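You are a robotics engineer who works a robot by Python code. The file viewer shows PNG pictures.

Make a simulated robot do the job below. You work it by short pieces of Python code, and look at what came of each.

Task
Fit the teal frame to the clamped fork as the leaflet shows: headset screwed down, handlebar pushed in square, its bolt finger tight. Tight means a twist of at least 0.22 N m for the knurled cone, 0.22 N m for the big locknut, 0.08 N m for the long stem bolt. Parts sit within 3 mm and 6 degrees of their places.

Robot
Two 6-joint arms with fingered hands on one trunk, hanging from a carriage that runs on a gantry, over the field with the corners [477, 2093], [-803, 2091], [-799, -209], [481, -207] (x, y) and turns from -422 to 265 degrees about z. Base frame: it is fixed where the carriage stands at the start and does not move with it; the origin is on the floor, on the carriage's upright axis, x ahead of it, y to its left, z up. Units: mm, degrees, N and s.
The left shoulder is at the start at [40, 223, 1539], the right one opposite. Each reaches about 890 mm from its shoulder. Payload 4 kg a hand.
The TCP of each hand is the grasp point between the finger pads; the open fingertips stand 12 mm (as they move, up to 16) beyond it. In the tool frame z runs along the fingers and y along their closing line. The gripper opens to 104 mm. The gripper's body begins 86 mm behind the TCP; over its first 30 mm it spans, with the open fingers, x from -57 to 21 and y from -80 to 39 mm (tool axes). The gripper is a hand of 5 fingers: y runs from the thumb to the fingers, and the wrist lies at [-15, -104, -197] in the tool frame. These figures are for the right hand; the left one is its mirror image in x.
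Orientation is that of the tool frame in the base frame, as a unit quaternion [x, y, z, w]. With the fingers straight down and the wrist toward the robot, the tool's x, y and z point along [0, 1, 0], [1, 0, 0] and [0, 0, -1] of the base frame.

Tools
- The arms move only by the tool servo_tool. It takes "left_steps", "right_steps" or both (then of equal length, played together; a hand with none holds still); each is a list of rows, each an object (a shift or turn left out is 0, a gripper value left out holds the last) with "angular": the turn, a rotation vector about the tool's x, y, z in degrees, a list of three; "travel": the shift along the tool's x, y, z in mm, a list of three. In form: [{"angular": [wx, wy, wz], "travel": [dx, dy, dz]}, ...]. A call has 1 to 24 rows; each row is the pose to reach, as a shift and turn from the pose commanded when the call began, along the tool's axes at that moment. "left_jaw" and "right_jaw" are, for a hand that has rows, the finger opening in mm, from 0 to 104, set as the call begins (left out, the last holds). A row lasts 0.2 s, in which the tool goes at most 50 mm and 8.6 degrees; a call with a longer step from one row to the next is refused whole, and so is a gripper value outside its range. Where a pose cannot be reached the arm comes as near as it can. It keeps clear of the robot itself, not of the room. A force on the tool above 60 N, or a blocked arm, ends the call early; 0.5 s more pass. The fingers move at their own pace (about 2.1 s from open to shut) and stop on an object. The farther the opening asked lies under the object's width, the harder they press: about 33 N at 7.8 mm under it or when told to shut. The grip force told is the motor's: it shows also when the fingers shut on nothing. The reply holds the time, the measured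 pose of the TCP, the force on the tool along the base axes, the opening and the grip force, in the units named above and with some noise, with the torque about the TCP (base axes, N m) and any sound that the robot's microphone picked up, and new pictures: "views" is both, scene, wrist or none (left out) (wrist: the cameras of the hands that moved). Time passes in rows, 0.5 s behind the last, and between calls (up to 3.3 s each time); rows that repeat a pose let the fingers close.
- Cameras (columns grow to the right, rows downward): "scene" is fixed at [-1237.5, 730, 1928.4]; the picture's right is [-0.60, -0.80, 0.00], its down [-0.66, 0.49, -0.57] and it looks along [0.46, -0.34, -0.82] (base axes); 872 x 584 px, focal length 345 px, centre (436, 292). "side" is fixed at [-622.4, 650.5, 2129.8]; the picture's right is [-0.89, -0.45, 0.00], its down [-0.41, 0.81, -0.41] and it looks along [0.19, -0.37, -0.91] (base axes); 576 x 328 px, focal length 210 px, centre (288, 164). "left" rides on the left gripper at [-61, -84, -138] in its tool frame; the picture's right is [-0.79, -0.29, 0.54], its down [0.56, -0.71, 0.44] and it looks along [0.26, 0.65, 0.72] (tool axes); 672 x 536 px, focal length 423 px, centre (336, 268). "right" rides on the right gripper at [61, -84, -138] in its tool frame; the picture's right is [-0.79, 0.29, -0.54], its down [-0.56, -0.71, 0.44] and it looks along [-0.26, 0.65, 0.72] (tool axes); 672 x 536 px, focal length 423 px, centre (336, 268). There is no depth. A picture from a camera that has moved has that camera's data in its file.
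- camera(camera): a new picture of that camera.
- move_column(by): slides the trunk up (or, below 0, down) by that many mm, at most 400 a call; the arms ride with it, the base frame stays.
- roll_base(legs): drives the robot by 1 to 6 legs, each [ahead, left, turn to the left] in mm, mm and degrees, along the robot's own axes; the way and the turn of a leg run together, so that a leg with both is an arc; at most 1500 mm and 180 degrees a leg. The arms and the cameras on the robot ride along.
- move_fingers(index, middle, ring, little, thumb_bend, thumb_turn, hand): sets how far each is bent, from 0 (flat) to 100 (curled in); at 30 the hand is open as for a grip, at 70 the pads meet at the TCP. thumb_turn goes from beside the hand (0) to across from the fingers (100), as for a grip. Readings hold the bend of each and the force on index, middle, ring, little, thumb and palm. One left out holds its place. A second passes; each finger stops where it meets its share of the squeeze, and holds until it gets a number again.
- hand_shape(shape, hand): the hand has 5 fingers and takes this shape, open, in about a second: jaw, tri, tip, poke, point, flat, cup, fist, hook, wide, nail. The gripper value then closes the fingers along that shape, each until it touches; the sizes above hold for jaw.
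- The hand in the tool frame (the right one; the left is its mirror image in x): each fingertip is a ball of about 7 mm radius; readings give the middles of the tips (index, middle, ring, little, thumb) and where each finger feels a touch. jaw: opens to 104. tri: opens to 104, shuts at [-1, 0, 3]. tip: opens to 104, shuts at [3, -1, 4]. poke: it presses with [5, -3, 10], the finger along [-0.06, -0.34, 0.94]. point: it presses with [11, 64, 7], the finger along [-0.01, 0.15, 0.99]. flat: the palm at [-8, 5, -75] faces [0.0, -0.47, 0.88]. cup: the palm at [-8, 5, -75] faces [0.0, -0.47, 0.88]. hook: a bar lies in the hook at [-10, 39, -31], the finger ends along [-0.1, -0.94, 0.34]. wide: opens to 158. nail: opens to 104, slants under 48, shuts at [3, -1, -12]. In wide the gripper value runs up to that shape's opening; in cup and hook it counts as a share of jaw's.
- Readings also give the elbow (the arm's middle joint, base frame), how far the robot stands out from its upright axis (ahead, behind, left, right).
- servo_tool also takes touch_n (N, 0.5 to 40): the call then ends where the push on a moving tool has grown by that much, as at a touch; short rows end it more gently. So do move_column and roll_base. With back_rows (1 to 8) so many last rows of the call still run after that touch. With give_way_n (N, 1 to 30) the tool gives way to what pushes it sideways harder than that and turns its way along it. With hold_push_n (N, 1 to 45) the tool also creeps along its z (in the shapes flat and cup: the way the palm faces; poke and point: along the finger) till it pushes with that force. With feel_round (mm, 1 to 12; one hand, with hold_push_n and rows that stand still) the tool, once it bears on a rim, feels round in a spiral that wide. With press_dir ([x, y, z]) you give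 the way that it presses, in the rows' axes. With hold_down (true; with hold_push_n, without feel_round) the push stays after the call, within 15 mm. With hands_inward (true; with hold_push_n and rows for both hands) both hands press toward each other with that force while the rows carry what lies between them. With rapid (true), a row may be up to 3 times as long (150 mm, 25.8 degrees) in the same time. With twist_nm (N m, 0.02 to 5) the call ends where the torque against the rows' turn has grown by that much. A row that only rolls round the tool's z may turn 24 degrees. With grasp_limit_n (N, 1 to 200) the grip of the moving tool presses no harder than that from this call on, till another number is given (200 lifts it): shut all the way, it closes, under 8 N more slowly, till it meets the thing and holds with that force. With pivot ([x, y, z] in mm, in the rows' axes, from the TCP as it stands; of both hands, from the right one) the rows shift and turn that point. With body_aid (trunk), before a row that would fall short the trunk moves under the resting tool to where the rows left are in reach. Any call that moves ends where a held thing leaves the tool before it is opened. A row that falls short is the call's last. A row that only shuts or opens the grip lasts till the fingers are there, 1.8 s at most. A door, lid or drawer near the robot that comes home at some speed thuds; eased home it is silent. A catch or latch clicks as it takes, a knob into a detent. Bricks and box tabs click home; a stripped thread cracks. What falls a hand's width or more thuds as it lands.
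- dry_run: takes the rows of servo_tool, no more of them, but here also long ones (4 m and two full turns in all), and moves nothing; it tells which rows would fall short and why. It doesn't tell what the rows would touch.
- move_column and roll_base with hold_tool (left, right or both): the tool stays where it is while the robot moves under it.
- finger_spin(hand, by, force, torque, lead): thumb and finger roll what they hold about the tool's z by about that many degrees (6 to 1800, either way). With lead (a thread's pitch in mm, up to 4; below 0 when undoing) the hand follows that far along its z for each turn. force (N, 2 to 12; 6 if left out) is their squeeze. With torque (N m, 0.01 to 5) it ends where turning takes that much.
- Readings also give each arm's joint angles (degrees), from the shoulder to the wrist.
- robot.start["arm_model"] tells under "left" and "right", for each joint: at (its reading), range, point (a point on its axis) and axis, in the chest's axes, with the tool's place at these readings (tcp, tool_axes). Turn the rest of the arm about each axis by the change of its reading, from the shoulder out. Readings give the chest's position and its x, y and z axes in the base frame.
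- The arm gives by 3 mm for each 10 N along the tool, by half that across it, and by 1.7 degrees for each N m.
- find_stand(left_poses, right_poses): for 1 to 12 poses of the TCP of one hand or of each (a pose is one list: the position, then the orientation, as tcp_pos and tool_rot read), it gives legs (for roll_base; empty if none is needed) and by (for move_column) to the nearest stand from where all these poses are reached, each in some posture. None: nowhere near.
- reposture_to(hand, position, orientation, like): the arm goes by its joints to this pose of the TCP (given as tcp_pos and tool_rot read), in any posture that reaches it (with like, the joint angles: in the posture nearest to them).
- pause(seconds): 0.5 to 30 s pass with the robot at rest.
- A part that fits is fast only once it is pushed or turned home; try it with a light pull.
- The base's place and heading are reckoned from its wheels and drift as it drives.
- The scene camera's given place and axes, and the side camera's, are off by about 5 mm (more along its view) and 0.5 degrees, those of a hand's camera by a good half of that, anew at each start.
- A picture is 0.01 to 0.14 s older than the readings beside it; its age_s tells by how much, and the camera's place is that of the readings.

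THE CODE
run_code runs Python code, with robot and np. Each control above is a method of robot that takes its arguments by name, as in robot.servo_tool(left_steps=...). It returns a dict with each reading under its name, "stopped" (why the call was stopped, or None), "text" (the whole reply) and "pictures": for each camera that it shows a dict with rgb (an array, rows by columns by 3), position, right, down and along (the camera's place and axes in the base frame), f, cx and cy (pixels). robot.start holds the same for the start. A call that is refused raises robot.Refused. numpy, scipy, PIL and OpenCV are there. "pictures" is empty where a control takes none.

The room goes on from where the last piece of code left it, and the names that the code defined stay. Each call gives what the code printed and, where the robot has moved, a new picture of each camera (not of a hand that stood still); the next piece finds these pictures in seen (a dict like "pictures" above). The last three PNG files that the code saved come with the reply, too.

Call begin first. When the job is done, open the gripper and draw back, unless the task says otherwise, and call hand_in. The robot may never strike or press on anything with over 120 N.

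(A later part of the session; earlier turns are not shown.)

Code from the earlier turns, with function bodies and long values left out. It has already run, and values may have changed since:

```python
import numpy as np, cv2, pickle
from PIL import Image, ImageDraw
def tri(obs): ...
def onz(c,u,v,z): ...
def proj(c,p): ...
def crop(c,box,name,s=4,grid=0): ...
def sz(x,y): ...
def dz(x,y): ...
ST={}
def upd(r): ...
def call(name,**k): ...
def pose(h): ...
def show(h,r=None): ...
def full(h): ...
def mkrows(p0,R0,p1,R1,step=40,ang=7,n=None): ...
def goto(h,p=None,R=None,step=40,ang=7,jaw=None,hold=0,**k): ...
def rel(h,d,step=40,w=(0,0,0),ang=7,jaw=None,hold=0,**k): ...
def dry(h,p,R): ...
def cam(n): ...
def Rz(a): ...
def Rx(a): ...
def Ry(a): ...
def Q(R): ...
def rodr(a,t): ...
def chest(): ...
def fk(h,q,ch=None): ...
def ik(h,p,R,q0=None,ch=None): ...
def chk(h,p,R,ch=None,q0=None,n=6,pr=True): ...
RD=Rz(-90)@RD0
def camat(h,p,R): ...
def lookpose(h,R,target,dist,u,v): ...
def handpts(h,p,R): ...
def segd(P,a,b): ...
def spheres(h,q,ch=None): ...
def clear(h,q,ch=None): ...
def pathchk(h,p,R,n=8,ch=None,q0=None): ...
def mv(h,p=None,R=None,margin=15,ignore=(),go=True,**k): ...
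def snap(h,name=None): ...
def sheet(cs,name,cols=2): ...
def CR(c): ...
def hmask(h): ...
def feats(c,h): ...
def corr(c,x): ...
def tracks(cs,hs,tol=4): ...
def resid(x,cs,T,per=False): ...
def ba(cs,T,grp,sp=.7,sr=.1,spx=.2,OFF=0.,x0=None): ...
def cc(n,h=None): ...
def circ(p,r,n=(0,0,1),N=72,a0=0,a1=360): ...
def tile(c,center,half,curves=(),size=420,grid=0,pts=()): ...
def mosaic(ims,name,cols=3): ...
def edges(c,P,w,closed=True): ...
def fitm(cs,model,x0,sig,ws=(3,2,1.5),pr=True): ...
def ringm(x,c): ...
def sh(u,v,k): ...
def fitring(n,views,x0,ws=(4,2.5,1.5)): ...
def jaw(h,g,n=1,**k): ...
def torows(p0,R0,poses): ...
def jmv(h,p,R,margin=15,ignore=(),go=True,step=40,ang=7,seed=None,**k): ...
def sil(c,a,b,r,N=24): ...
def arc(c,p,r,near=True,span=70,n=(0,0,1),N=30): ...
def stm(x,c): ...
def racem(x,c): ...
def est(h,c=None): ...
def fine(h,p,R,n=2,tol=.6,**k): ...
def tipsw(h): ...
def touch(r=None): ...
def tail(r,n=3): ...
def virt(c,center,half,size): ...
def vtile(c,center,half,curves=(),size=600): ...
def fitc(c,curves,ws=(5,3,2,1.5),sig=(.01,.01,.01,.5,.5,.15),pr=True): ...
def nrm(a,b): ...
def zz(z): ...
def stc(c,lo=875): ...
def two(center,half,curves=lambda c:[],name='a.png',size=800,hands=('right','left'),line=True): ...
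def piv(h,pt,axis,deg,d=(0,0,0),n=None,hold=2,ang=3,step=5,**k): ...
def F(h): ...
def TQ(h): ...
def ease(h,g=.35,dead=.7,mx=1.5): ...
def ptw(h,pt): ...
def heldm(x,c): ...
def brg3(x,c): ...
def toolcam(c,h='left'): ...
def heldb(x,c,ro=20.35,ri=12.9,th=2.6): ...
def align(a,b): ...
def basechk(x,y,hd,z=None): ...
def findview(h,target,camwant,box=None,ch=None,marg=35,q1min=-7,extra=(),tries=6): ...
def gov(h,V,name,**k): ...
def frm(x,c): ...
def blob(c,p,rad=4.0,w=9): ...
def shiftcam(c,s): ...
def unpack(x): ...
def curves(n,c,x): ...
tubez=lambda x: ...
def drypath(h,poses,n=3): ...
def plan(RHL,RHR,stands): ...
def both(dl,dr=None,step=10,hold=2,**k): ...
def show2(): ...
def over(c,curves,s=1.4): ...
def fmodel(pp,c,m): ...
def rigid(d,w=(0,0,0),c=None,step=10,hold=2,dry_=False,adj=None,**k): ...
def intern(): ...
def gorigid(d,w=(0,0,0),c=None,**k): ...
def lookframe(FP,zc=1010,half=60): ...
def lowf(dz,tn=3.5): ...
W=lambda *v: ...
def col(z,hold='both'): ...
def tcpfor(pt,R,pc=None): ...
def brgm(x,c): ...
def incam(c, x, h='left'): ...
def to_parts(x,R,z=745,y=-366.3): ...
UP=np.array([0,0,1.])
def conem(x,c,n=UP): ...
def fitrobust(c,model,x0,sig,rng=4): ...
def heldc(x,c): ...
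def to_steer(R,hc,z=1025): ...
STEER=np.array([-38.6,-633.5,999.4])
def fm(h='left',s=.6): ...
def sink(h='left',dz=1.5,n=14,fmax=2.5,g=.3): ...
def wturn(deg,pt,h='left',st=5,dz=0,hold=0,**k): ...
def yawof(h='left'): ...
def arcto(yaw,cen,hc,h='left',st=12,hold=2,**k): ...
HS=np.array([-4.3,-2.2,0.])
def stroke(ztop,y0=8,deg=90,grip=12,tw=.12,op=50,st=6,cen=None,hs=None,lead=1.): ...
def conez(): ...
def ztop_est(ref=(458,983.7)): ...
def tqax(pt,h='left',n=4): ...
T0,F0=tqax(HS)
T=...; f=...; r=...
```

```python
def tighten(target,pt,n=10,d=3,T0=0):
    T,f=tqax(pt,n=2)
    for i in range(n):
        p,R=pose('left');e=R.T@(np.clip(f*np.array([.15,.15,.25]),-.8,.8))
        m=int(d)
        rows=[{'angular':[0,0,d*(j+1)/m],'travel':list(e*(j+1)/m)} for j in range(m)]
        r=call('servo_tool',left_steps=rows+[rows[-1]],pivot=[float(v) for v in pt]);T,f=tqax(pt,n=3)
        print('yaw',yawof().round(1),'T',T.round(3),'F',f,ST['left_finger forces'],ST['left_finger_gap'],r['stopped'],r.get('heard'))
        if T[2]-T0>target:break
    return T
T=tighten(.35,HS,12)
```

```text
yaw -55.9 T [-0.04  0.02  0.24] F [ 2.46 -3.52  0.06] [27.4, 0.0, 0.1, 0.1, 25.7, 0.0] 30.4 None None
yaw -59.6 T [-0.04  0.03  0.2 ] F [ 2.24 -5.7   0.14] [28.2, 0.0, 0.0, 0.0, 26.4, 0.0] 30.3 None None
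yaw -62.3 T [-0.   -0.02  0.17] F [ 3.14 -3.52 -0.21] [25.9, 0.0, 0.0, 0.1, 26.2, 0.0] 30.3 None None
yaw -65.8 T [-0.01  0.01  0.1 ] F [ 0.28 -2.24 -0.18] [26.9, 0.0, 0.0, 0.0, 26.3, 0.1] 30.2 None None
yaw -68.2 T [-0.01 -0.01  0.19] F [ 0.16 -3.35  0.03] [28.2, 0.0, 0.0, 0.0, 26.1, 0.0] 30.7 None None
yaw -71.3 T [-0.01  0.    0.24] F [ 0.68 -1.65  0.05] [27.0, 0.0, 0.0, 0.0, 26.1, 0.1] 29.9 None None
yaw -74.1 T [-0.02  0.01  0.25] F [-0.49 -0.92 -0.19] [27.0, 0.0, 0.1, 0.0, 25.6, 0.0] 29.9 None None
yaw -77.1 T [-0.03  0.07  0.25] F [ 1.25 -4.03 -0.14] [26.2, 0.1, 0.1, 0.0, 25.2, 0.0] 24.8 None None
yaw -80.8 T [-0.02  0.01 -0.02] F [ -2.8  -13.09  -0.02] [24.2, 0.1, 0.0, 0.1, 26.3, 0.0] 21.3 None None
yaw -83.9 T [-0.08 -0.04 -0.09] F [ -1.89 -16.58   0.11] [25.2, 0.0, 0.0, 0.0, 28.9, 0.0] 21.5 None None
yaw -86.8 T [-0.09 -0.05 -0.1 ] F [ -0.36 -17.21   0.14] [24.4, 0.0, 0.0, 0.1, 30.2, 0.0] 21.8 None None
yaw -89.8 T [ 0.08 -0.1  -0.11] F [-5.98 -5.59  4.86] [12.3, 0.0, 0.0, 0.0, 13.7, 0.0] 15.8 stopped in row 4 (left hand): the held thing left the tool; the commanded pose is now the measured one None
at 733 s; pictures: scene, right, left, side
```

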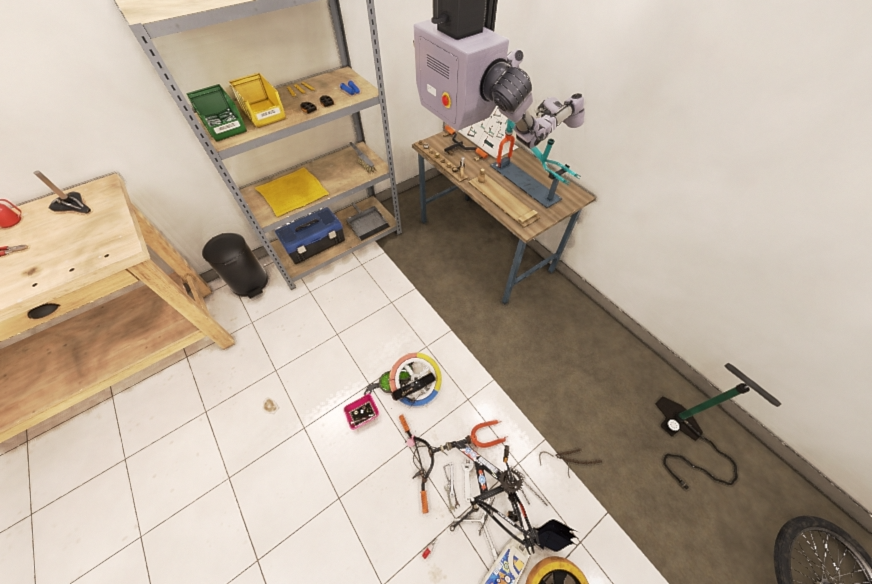

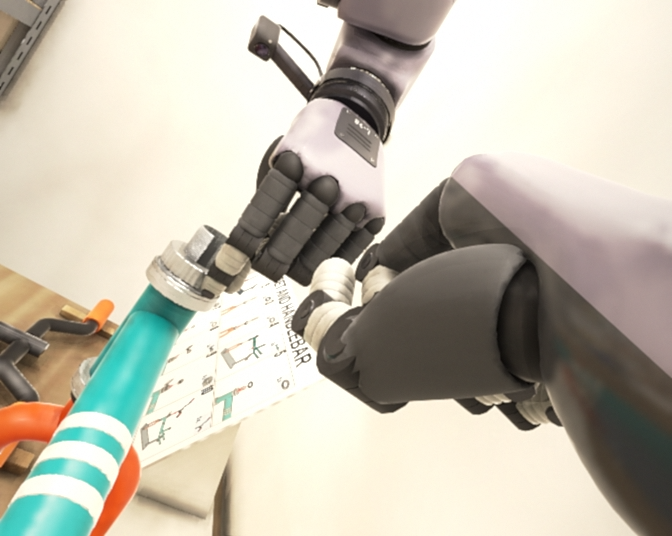

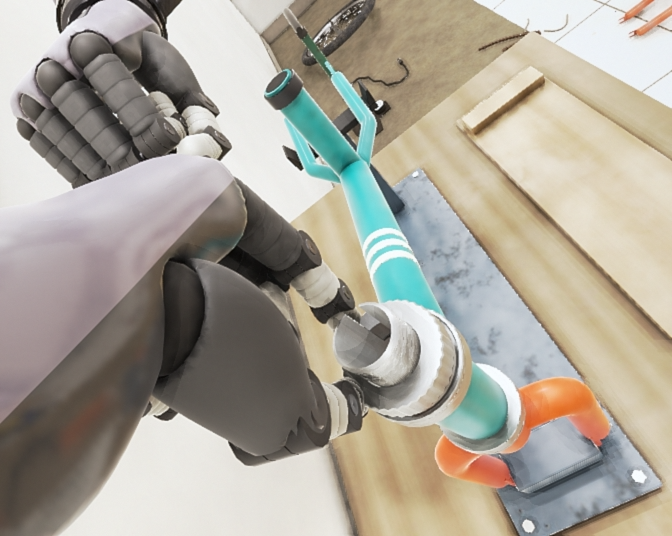

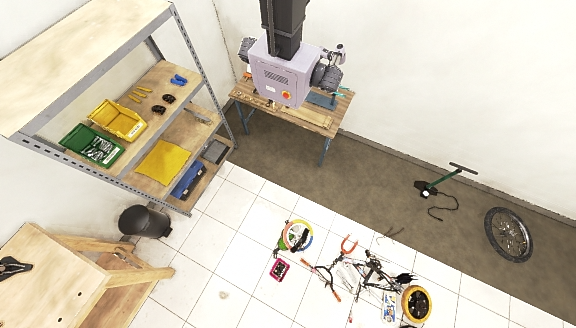

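```python
jaw('left',62,3);full('left')
r=rel('left',[0,0,40],step=6,touch_n=4);show('left')
call('hand_shape',shape='tri',hand='left');jaw('left',54,2)
HT=np.array([1.0,-1.2,0.])
arcto(-22,zz(1020),HT,st=8);full('left')
cs=two(zz(990),40)
```

```text
left p [ -46.6 -649.6  978.8] F [-0.5  0.  -0.2] T [0. 0. 0.] gap 63.4 grip 0.0 ff [0.0, 0.0, 0.0, 0.0, 0.0, 0.0] stop None
  axes x [ 0.   -1.    0.01] y [-1.   -0.    0.02] z [-0.02 -0.01 -1.  ] q [33.0, 2.7, 0.0, 80.9, 42.8, -108.2, -75.4] elbow [11.2, -353.0, 1110.8]
  tips [[-9.3, 37.4, 3.3], [9.6, -4.1, -47.0], [26.0, -6.9, -55.4], [40.9, -9.6, -61.8], [0.1, -39.2, 3.6]] bend [47.0, 93.0, 95.0, 96.0, 43.0, 99.0]
left p [ -46.5 -648.6 1019.3] F [-0.4  0.4 -0.1] T [-0.05  0.02 -0.03] gap 63.4 grip 0.0 ff [0.0, 0.0, 0.1, 0.0, 0.0, 0.0] stop None
left p [ -39.7 -633.1 1019.3] F [-0.3 -0.3  0.7] T [ 0.03 -0.01  0.01] gap 53.6 grip 0.1 ff [0.0, 0.1, 0.0, 0.0, 0.1, 0.0] stop None
  axes x [ 0.93 -0.38 -0.  ] y [-0.38 -0.93 -0.  ] z [-0.  0. -1.] q [17.7, -8.4, 0.0, 109.1, 5.0, -92.4, -20.1] elbow [-57.9, -270.1, 1070.1]
  tips [[-8.9, 34.0, 4.0], [9.5, 34.2, 3.7], [26.0, -6.9, -55.4], [40.9, -9.6, -61.8], [-0.6, -34.3, 3.1]] bend [49.0, 49.0, 95.0, 96.0, 50.0, 100.0]
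right dir [-0.09 -1.    0.  ] dist 277.0
right dir [-0.97 -0.24  0.  ] dist 198.0
at 742 s; pictures: scene, left, side, a.png
```

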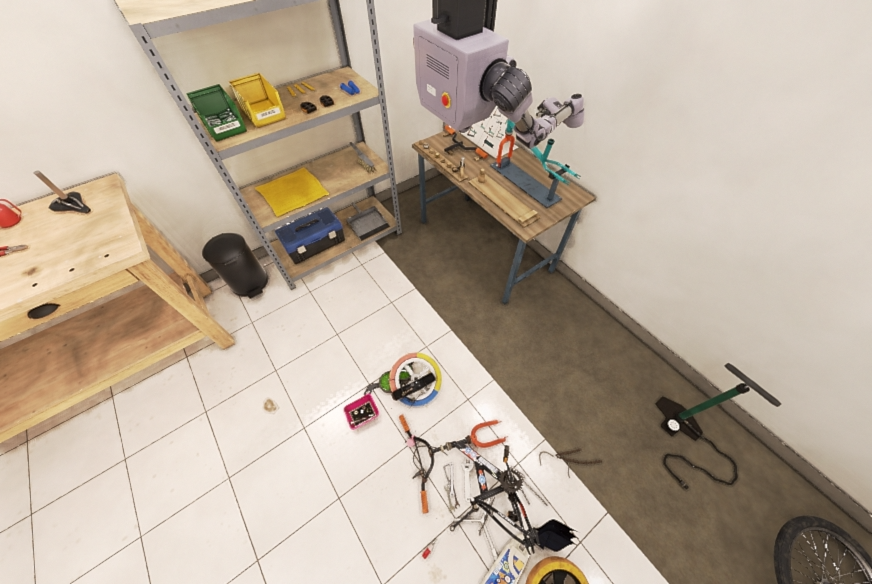

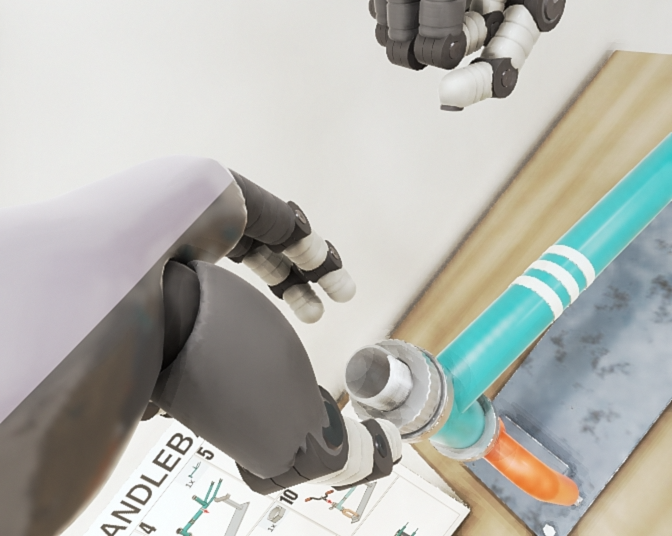

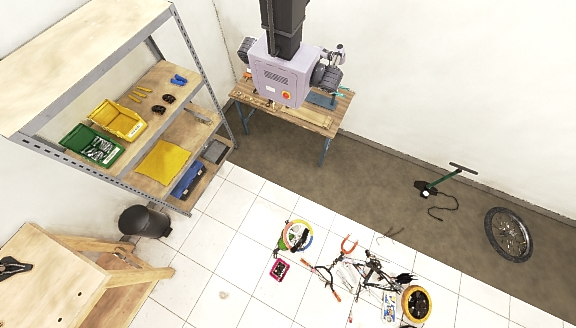

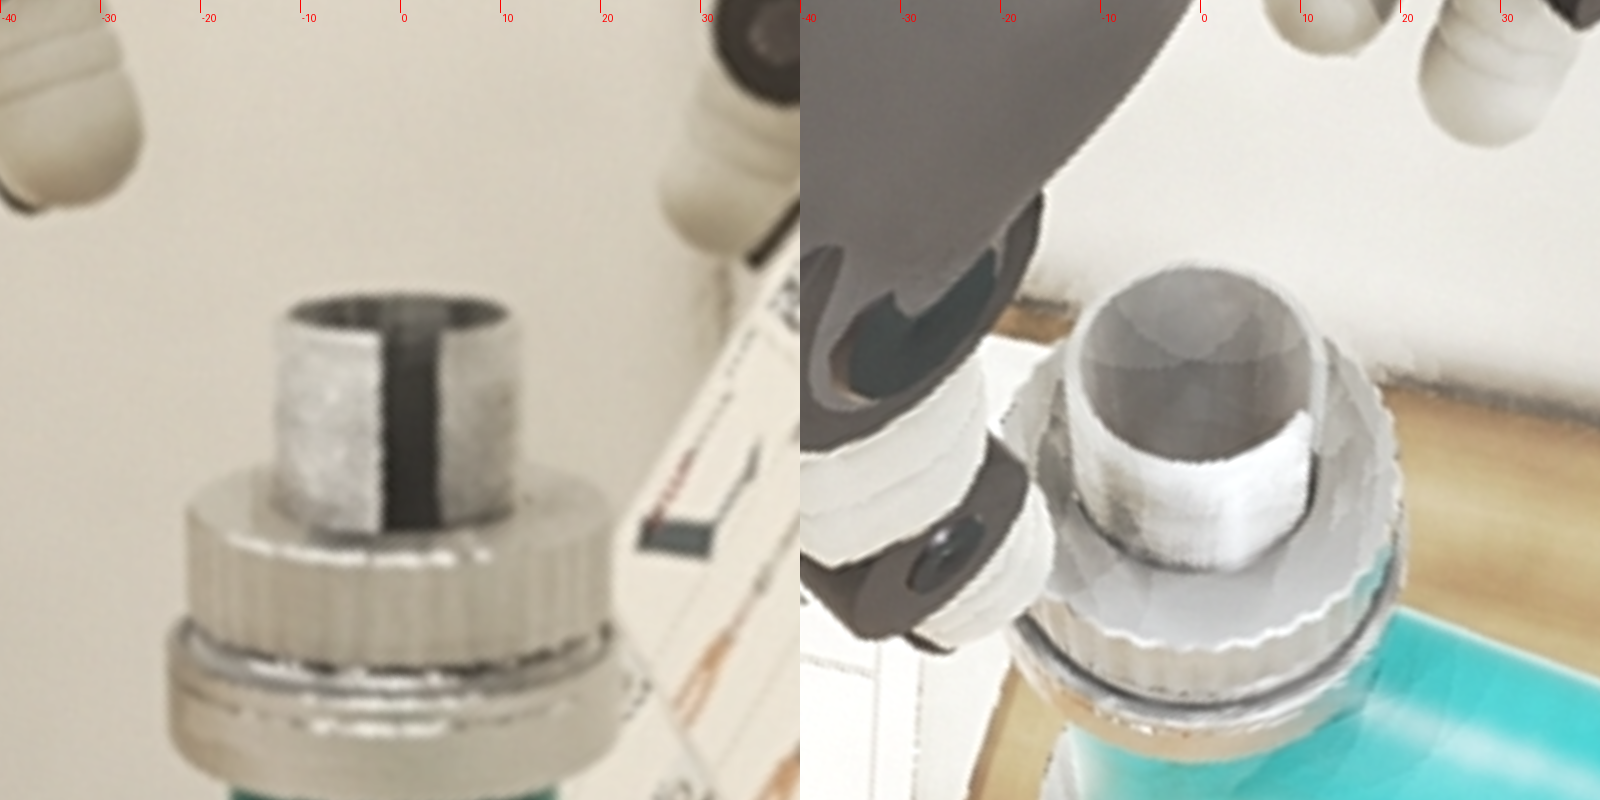

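```python
HT=np.array([0.3,-0.5,0.])
arcto(-18,zz(979.3),HT,st=1.3)
fine('left',zz(979.3)-Rz(-18)@RD@HT,Rz(-18)@RD)
jaw('left',15,3,grasp_limit_n=30);T,f=tqax(HT);print('grip',T,f,ST['left_finger forces'],ST['left_fingertips'],ST['left_touch'])
r=wturn(23,HT,st=1,hold=1,twist_nm=.34);T,f=tqax(HT);print(T,f,ST['left_finger forces'],ST['left_finger_gap'])
```

```text
fine err [-1.06 -0.12 -0.43] [0.42 0.08 0.34]
grip [ 0.02 -0.01  0.02] [-0.56  2.2   1.28] [13.0, 14.8, 0.0, 0.0, 27.1, 0.0] [[-6.3, 17.6, 3.0], [10.2, 22.2, 3.1], [26.8, -4.8, -64.9], [42.8, -7.5, -70.5], [0.1, -23.6, 2.2]] [[-7.6, 16.3, 2.7], [8.1, 19.1, 2.3], None, None, [-0.3, -21.5, 2.4]]
yaw -40.6 c [ -41.  -632.7  979.4] F [-4.   6.6  3.4] T [-0.07  0.05 -0.03] [14.8, 14.7, 0.0, 0.0, 31.2, 0.1] None None
[-0.1   0.09 -0.01] [-4.49  7.13  2.95] [14.9, 14.9, 0.0, 0.0, 31.2, 0.0] 23.1
at 755 s; pictures: scene, left, side
```

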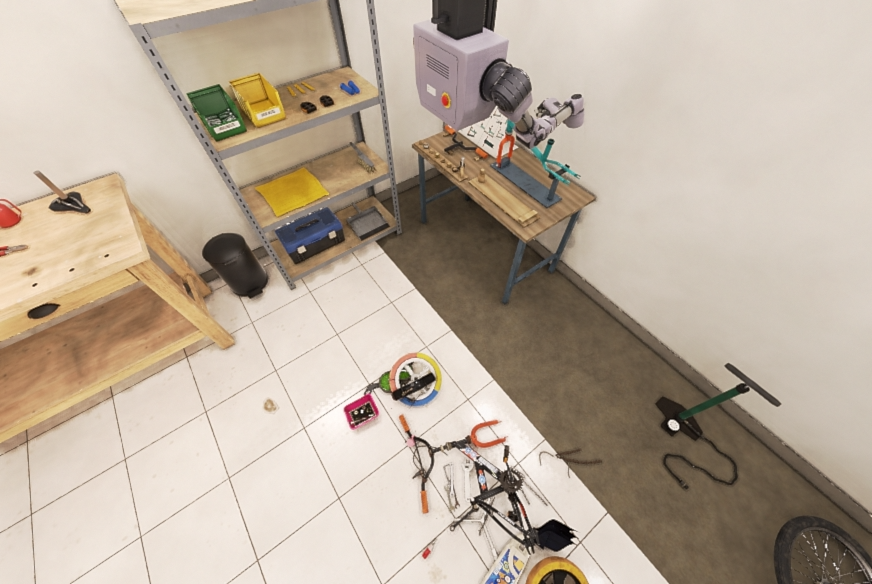

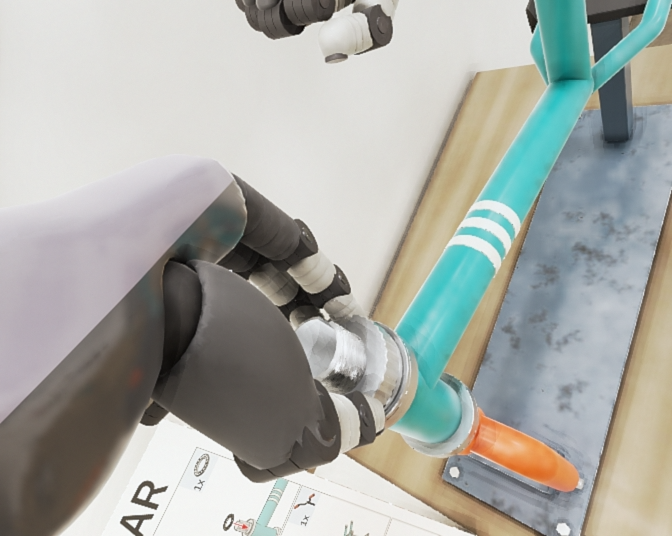

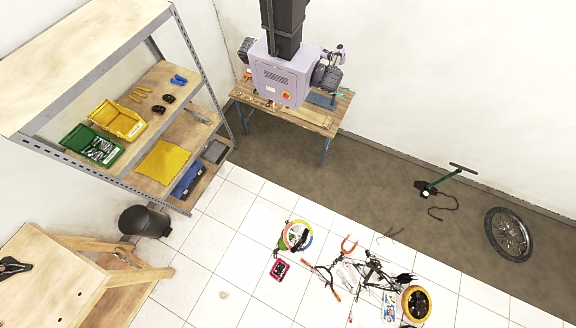

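```python
full('left');print(ST['left_touch'])
cs=two(zz(985),40)
```

```text
left p [ -41.6 -632.9  979.5] F [-5.2  7.6  4.6] T [-0.1   0.06  0.04] gap 23.1 grip 29.8 ff [14.9, 14.9, 0.0, 0.0, 31.2, 0.0] stop None
  axes x [ 0.76 -0.65 -0.01] y [-0.65 -0.76  0.  ] z [-0.01  0.   -1.  ] q [17.6, -2.0, 0.0, 103.1, 21.3, -91.1, -34.3] elbow [-20.4, -273.4, 1066.2]
  tips [[-7.1, 16.4, 3.4], [10.2, 19.5, 2.9], [26.8, -4.8, -64.9], [43.4, -6.5, -71.4], [2.0, -24.2, 2.1]] bend [63.0, 61.0, 100.0, 100.0, 57.0, 100.0]
[[-7.5, 17.7, 3.8], [7.7, 17.9, 9.0], None, None, [1.6, -22.2, 2.4]]
right dir [-0.09 -1.    0.  ] dist 279.0
right dir [-1.    0.07  0.  ] dist 169.0
at 755 s; pictures: a.png
```

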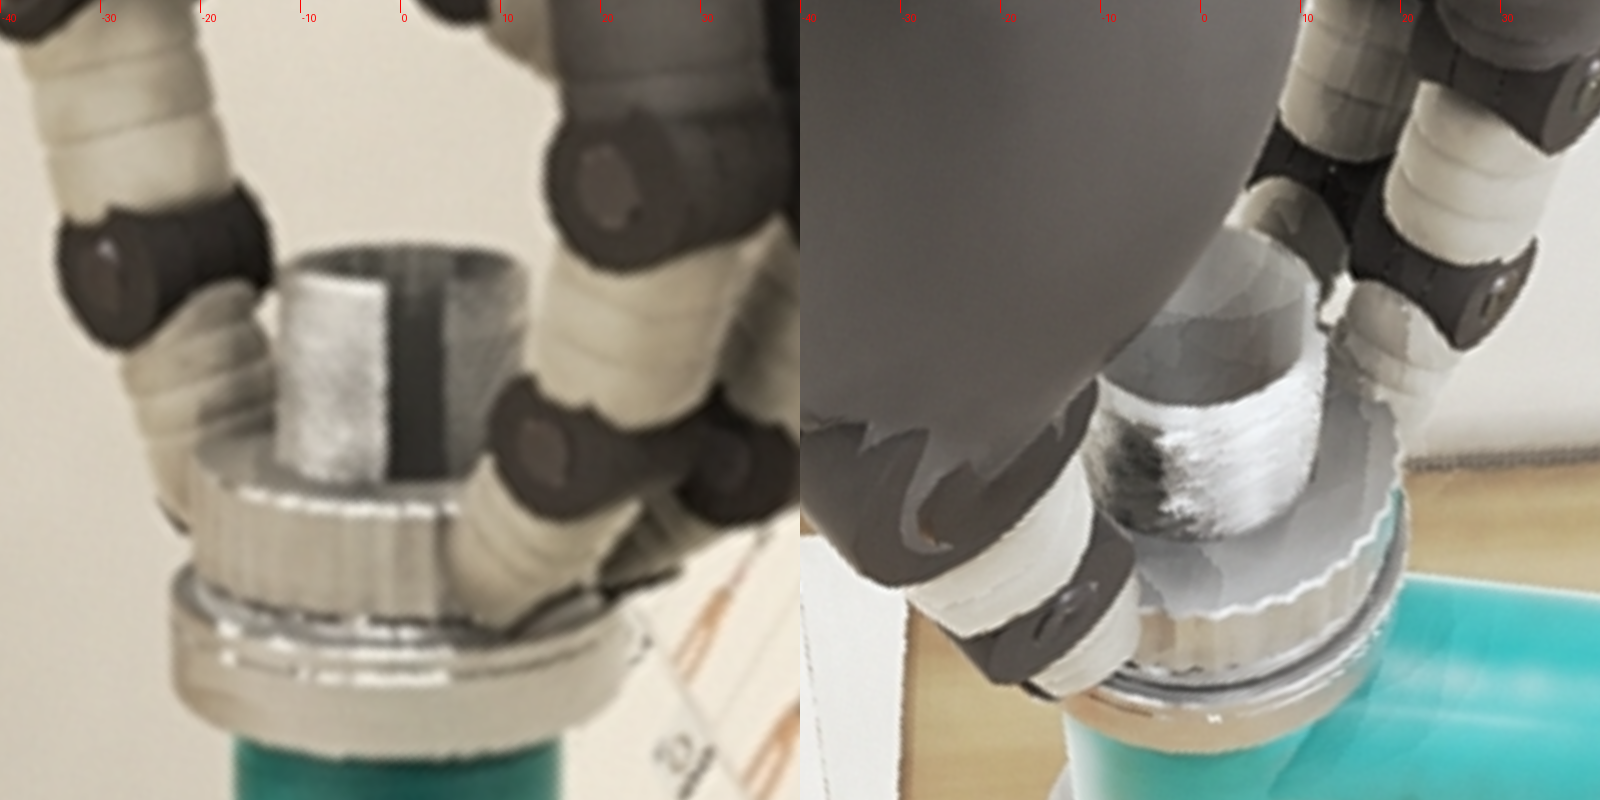

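```python
jaw('left',54,3);show('left')
arcto(-18,zz(981),HT,st=4,hold=3)
def stm(x,c): return [arc(c,x[:3],12.65,False,55,n=UP),arc(c,x[:3],11.0,True,60,n=UP),arc(c,x[:3]-[0,0,20.6],21.2,True,35,n=UP)]
def steer_tool(save=True,model=None):
    model=model or stm
    c=cc(snap('left'));x=fitrobust(c,model,STEER,[3,3,.7],2);xt=incam(c,x)
    if save: vtile(c,x-[0,0,10],35,model(x,c),700).save('b.png')
    return x,xt
x,xt=steer_tool();print(x,xt,pose('left')[0])
```

```text
left p [ -40.9 -632.5  978.8] F [-0.1 -0.2  0.6] T [0.   0.   0.04] gap 53.9 grip 0.1 ff [0.0, 0.1, 0.1, 0.1, 0.1, 0.0] stop None
best [ -37.46 -634.48  996.31] (0.17, 82)
[ -37.46 -634.48  996.31] [ -0.24  -0.21 -14.9 ] [ -37.  -636.9  981.1]
at 760 s; pictures: scene, left, side, b.png
```

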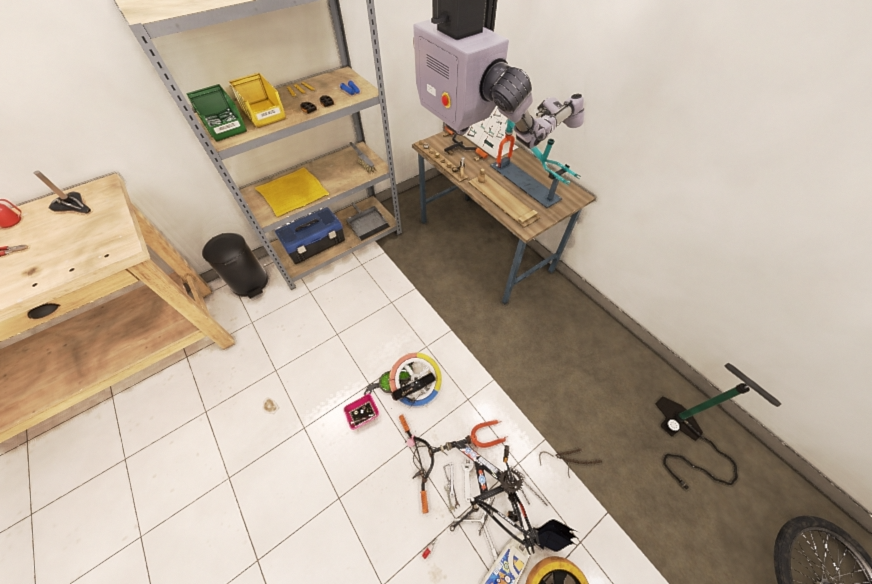

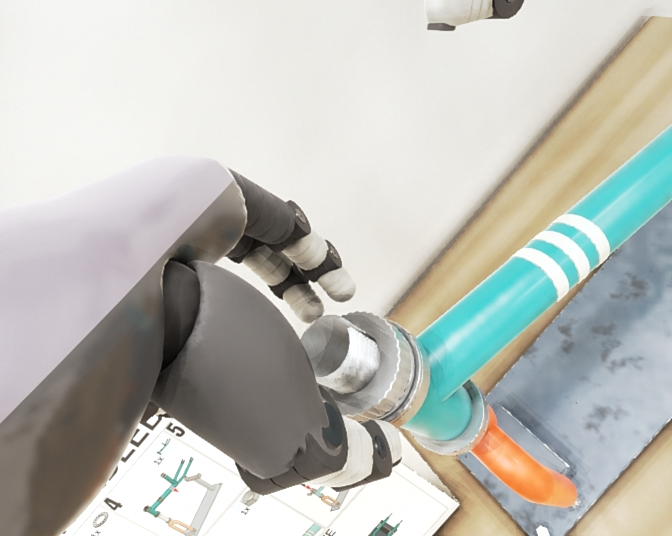

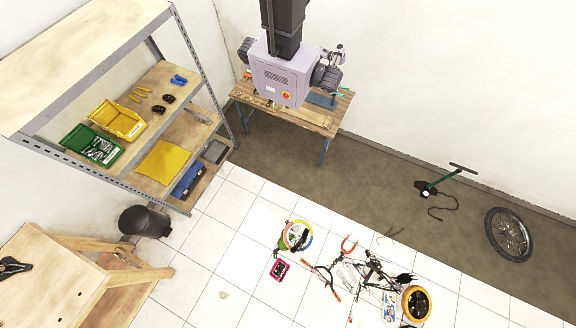

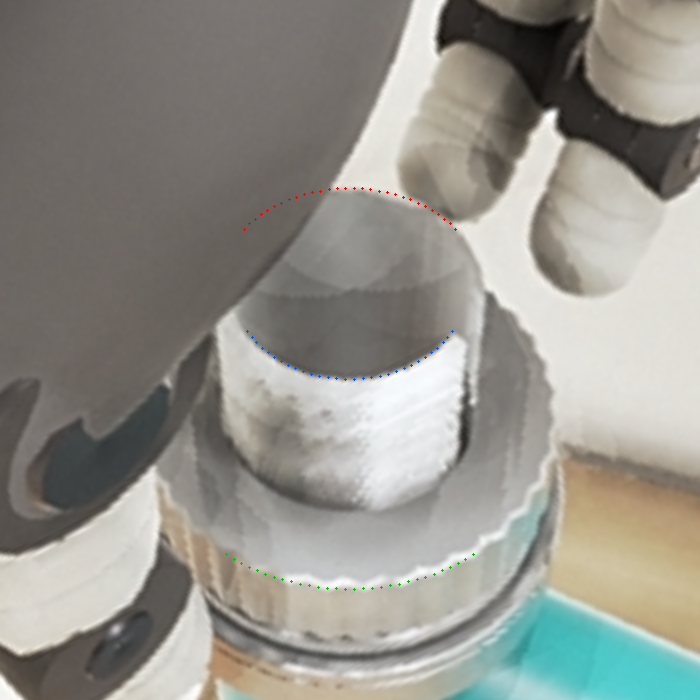

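```python
def tmove(d,w=(0,0,0),h='left',n=1,hold=2,**k):
    rows=[{'travel':[float(v)*(i+1)/n for v in d],'angular':[float(v)*(i+1)/n for v in w]} for i in range(n)];k[h+'_steps']=rows+[rows[-1]]*hold
    r=call('servo_tool',**k)
    if r['stopped']:print('STOP',r['stopped'][:110])
    return r
def circ3(P):
    P=np.array(P)[:,:2];A=np.c_[2*P,np.ones(len(P))];s=np.linalg.lstsq(A,(P**2).sum(1),rcond=None)[0];return s[:2],np.sqrt(s[2]+s[0]**2+s[1]**2)
def touchc():
    t=[x for x in ST['left_touch'] if x is not None]
    return (circ3(t),np.round([x[2] for x in t],1)) if len(t)>=3 else t
tmove([-2.3,-1.9,0.3])
jaw('left',15,3,grasp_limit_n=20);T,f=tqax(HT);print('grip',T,f,ST['left_finger forces'],ST['left_finger_gap'],touchc())
for i in range(6):
    wturn(3,HT,st=1,hold=1);T,f=tqax(HT,n=3);print('   T',T,f,ST['left_finger_gap'],touchc())
    if T[2]>.33:break
```

```text
grip [0.03 0.02 0.01] [-0.06  0.67  0.12] [9.5, 8.8, 0.0, 0.0, 18.6, 0.0] 32.7 ((array([ 0.01, -1.17]), np.float64(20.73941725438347)), array([4.1, 4.3, 3.9]))
yaw -20.8 c [ -38.3 -633.1  981. ] F [ 2.1 -1.4 -0.4] T [ 0.   -0.01  0.12] [10.3, 9.3, 0.0, 0.0, 17.8, 0.0] None None
   T [ 0.04 -0.01  0.08] [ 1.78 -1.47  0.08] 33.0 ((array([ 1.53, -1.22]), np.float64(21.21274989814606)), array([4.1, 3.8, 3.1]))
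yaw -24.0 c [ -37.4 -632.7  980.6] F [ 2.3 -2.8 -0.2] T [ 0.01 -0.01  0.16] [10.5, 9.8, 0.1, 0.0, 17.5, 0.1] None None
   T [-0.02 -0.03  0.16] [ 2.21 -2.63 -0.02] 32.0 ((array([-0.31, -1.25]), np.float64(20.886952420390532)), array([4.1, 4. , 3.2]))
yaw -26.9 c [ -37.4 -632.7  980.5] F [ 2.4  0.1 -0.3] T [ 0.01 -0.01  0.16] [9.7, 8.8, 0.1, 0.0, 18.7, 0.1] None None
   T [-0.02  0.    0.17] [2.69 0.33 0.21] 31.6 ((array([-0.07, -0.48]), np.float64(20.721737079763074)), array([4.7, 4.2, 3. ]))
yaw -29.8 c [ -37.7 -632.6  980.5] F [ 3.7 -0.4  0.1] T [-0.08 -0.02  0.17] [9.9, 9.1, 0.1, 0.1, 18.3, 0.0] None None
   T [-0.02  0.    0.18] [2.91 0.07 0.07] 31.5 ((array([-0.44, -0.92]), np.float64(20.783080483467845)), array([4. , 4.7, 3. ]))
yaw -32.9 c [ -37.6 -632.5  980.5] F [ 0.7 -2.1  0. ] T [-0.02  0.01  0.17] [10.7, 9.6, 0.1, 0.0, 19.2, 0.1] None None
   T [-0.03 -0.01  0.19] [ 2.16 -1.24  0.06] 31.3 ((array([-0.36, -1.07]), np.float64(21.435485221949612)), array([4.2, 4.1, 3.2]))
yaw -35.9 c [ -37.1 -633.1  980.5] F [ 2.8  0.2 -0.6] T [-0.05 -0.02  0.18] [10.8, 8.7, 0.0, 0.0, 19.9, 0.0] None None
   T [-0.03 -0.01  0.19] [ 2.95  0.15 -0.2 ] 31.2 ((array([-1.22, -1.36]), np.float64(21.041981701134567)), array([4.2, 4.1, 2.7]))
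at 780 s; pictures: scene, left, side
```

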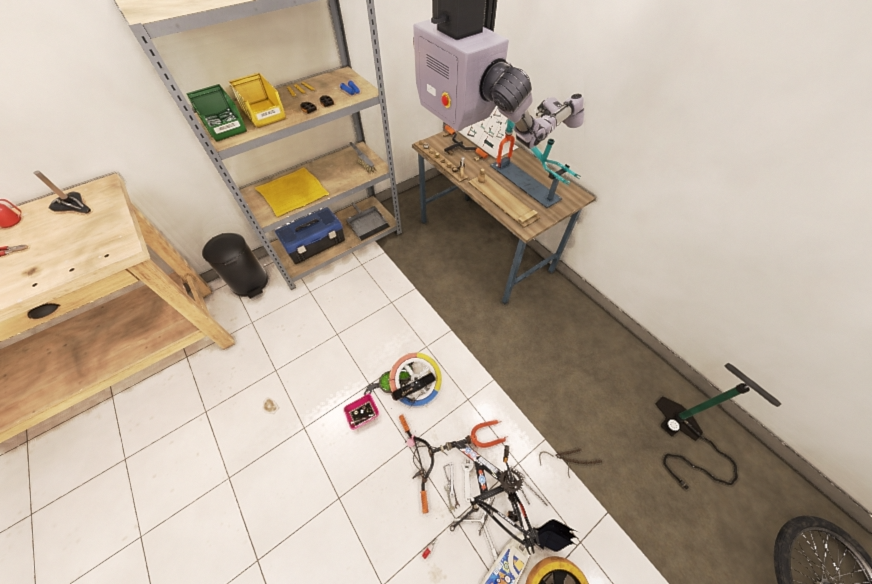

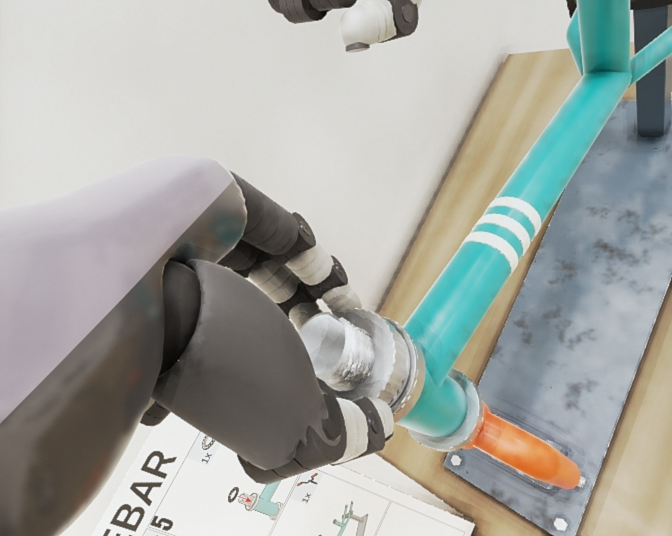

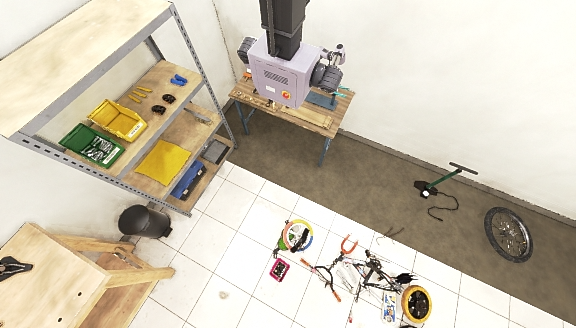

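```python
from scipy.ndimage import map_coordinates
def strip(c,cen,a0,a1,r0=17,r1=24,na=900,nr=70):
    A=np.radians(np.linspace(a0,a1,na));Rr=np.linspace(r0,r1,nr)
    P=np.stack([cen[0]+Rr[:,None]*np.cos(A),cen[1]+Rr[:,None]*np.sin(A),np.full((nr,na),cen[2])],-1).reshape(-1,3)
    uv=np.array(proj(c,P)).reshape(-1,2) if np.array(proj(c,P)).shape[-1]==2 else np.array(proj(c,P)).T
    im=np.stack([map_coordinates(c['rgb'][...,k].astype(float),[uv[:,1],uv[:,0]],order=3).reshape(nr,na) for k in range(3)],-1)
    return np.clip(im,0,255).astype(np.uint8)
S=[];Ts=[]
def rec():
    c=cc(snap('left'));t=toolcam(c);S.append(strip(t,np.array([-0.3,-1.1,1.8]),150,260))
rec()
for i in range(7):
    wturn(2,HT,st=1,hold=1);T,f=tqax(HT,n=3);print('   T',T,f,ST['left_finger_gap'],touchc());rec()
    if T[2]>.33:break
Image.fromarray(np.vstack(S)).save('a.png')
```

```text
yaw -37.9 c [ -37.5 -632.9  980.4] F [ 2.3 -1.1  0.1] T [-0.06 -0.01  0.19] [10.3, 9.5, 0.0, 0.0, 18.7, 0.0] None None
   T [-0.05  0.02  0.19] [ 2.26 -1.41 -0.16] 31.3 ((array([-1.03, -0.71]), np.float64(20.788246236986026)), array([3.5, 4.1, 3.5]))
yaw -39.9 c [ -37.5 -632.7  980.5] F [ 2.7 -1.7  0.8] T [-0.07  0.04  0.21] [10.3, 9.5, 0.1, 0.0, 18.4, 0.0] None None
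   T [-0.05  0.03  0.23] [ 2.75 -2.02 -0.05] 31.3 ((array([-0.24, -0.87]), np.float64(20.83067167838574)), array([3.5, 4. , 3.1]))
yaw -41.5 c [ -37.6 -632.8  980.3] F [ 2.5 -1.6  0.4] T [-0.05  0.02  0.23] [10.4, 9.5, 0.0, 0.1, 18.6, 0.0] None None
   T [-0.03  0.02  0.21] [ 2.23 -1.37  0.05] 31.3 ((array([ 0.24, -1.01]), np.float64(20.589343324671095)), array([4.2, 4.5, 3.1]))
yaw -43.8 c [ -37.4 -633.3  980. ] F [ 2.8 -1.9 -0.2] T [-0.05  0.    0.18] [11.1, 9.1, 0.0, 0.1, 18.7, 0.0] None None
   T [-0.04  0.    0.16] [ 2.63 -1.87  0.22] 31.8 ((array([-2.96, -1.38]), np.float64(21.410525504061788)), array([4.2, 3.6, 2.3]))
yaw -45.9 c [ -37.1 -633.9  980. ] F [ 3.8 -2.4  0.2] T [ 0.   -0.06  0.22] [10.8, 8.6, 0.0, 0.0, 18.5, 0.0] None None
   T [-0.   -0.03  0.21] [ 3.11 -1.96 -0.04] 31.8 ((array([-1.74, -1.04]), np.float64(20.769446582653668)), array([4.7, 4.4, 3.4]))
yaw -47.6 c [ -38.7 -634.8  980.9] F [ 1.7 -2.9  0.2] T [ 0.02 -0.04  0.21] [11.1, 8.6, 0.0, 0.0, 18.1, 0.1] None None
   T [ 0.   -0.04  0.23] [ 2.56 -1.98 -0.16] 31.9 ((array([-0.26, -1.05]), np.float64(20.77955041137185)), array([3.7, 4.1, 3.8]))
yaw -49.9 c [ -39.  -634.5  980.9] F [ 2.  -2.2 -0.2] T [ 0.   -0.04  0.22] [10.8, 9.1, 0.0, 0.0, 18.4, 0.0] None None
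   T [ 0.01 -0.04  0.22] [ 1.67 -1.61  0.06] 31.9 ((array([-1.19, -1.03]), np.float64(20.87081469880788)), array([4.2, 3.5, 3.1]))
at 795 s; pictures: scene, left, side, a.png
```

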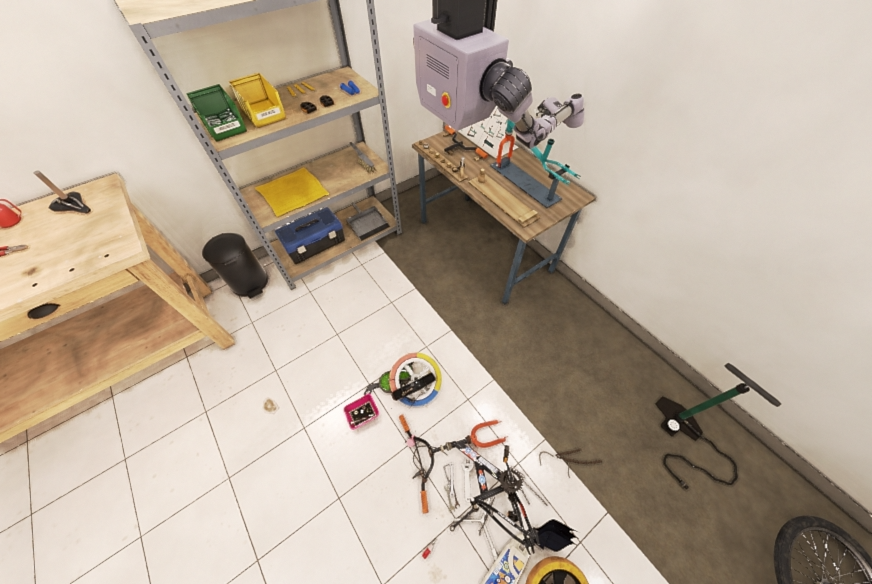

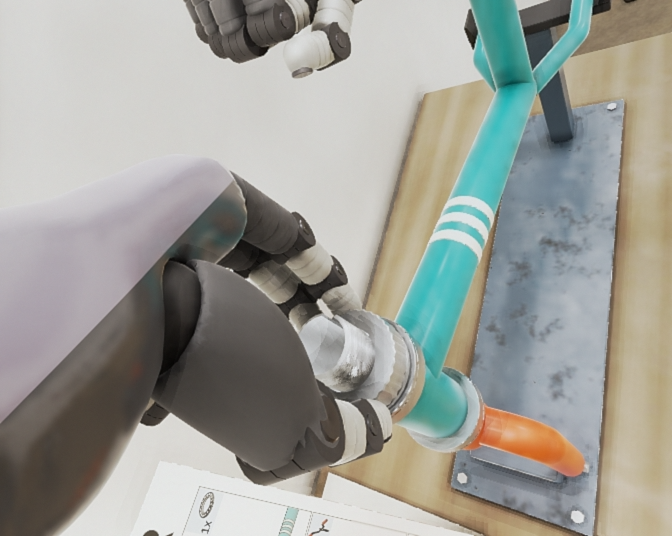

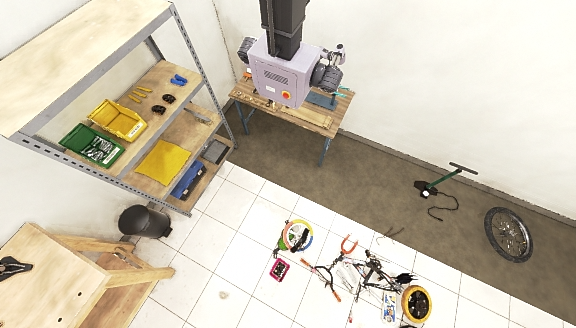

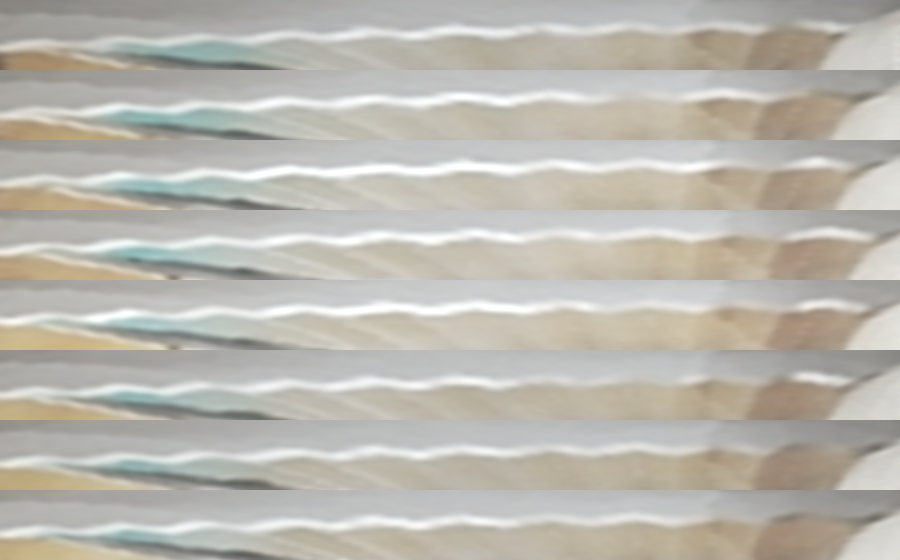

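```python
S=[];rec()
for i in range(10):
    wturn(4,HT,st=1,hold=1);T,f=tqax(HT,n=3);print('   T',T,f,ST['left_finger_gap'],touchc());rec()
    if T[2]>.33:break
Image.fromarray(np.vstack(S)).save('a.png')
```

```text
yaw -53.7 c [ -38.7 -634.6  980.9] F [ 1.6 -1.8 -0.4] T [ 0.02 -0.03  0.23] [10.8, 9.2, 0.0, 0.0, 18.6, 0.0] None None
   T [-0.   -0.    0.22] [ 1.41 -2.02  0.13] 32.0 ((array([-0.9 , -0.68]), np.float64(20.82531836783554)), array([3.9, 3.8, 3.2]))
yaw -57.6 c [ -38.8 -634.7  980.9] F [ 1.9 -2.  -0.2] T [ 0.   -0.01  0.25] [11.1, 9.2, 0.0, 0.0, 18.5, 0.0] None None
   T [-0.   -0.03  0.25] [ 1.49 -2.24  0.12] 32.0 ((array([ 0.27, -1.12]), np.float64(20.79097431472556)), array([4.9, 4.4, 3.2]))
yaw -61.6 c [ -39.  -634.7  980.8] F [ 1.7 -3.1 -0.3] T [-0.07  0.01  0.2 ] [10.9, 9.0, 0.0, 0.1, 18.4, 0.1] None None
   T [-0.01 -0.02  0.26] [ 1.52 -1.89 -0.15] 32.0 ((array([-1.57, -0.86]), np.float64(21.01870583420347)), array([2.9, 4. , 2.3]))
yaw -65.7 c [ -39.1 -634.8  980.8] F [ 1.8 -1.2  0.6] T [-0.02  0.    0.27] [10.8, 8.8, 0.1, 0.0, 18.7, 0.1] None None
   T [ 0.02 -0.02  0.27] [ 2.25 -1.57  0.25] 32.0 ((array([-3.51, -1.05]), np.float64(20.963430712126748)), array([3.3, 3.8, 3.2]))
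yaw -69.6 c [ -38.3 -634.6  980.7] F [ 1.6 -1.7 -0.8] T [-0.01 -0.03  0.25] [10.6, 8.9, 0.1, 0.0, 19.1, 0.0] None None
   T [-0.02  0.    0.27] [ 1.89 -2.64  0.11] 32.0 ((array([-2.37, -0.9 ]), np.float64(20.998513329418106)), array([4.3, 4. , 2.6]))
yaw -73.6 c [ -37.5 -635.   980.2] F [-0.1 -3.4 -0.9] T [0.   0.01 0.27] [11.0, 8.7, 0.0, 0.0, 17.3, 0.1] None None
   T [-0.02 -0.02  0.27] [ 0.27 -3.   -0.13] 31.9 ((array([-0.68, -1.65]), np.float64(20.74722636609378)), array([4.5, 4.2, 2.7]))
yaw -77.5 c [ -39.1 -633.   980.8] F [ 2.4 -2.9  0.7] T [-0.02 -0.01  0.3 ] [10.0, 9.6, 0.0, 0.1, 18.4, 0.0] None None
   T [-0.02 -0.01  0.26] [ 1.49 -3.14  0.1 ] 31.8 ((array([-2.12, -0.75]), np.float64(20.85182944168891)), array([4.5, 3.9, 3. ]))
yaw -81.8 c [ -39.1 -633.5  980.7] F [-0.5 -4.7 -0.5] T [-0.03 -0.01  0.33] [11.0, 9.1, 0.1, 0.1, 17.5, 0.1] None None
   T [-0.02 -0.    0.31] [ 0.35 -4.32  0.19] 31.1 ((array([-1.45, -1.34]), np.float64(20.90031762093943)), array([4.5, 4.4, 2.5]))
yaw -85.5 c [ -39.  -635.4  982. ] F [ 1.5 -3.7 -0.3] T [ 0.   -0.03  0.32] [10.7, 8.9, 0.1, 0.0, 18.1, 0.0] None None
   T [-0.02 -0.    0.32] [ 0.74 -3.42  0.1 ] 31.0 ((array([-1.39, -1.28]), np.float64(20.823412055929317)), array([4.5, 3. , 2.5]))
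yaw -89.4 c [ -39.1 -635.2  982.2] F [ 0.3 -3.8 -1. ] T [0.   0.04 0.3 ] [10.8, 8.9, 0.1, 0.0, 17.9, 0.1] None None
   T [-0.01  0.03  0.32] [ 0.86 -3.54  0.09] 30.9 ((array([-2.02, -1.25]), np.float64(21.10006274846322)), array([3.6, 3.8, 3.3]))
at 821 s; pictures: scene, left, side, a.png
```

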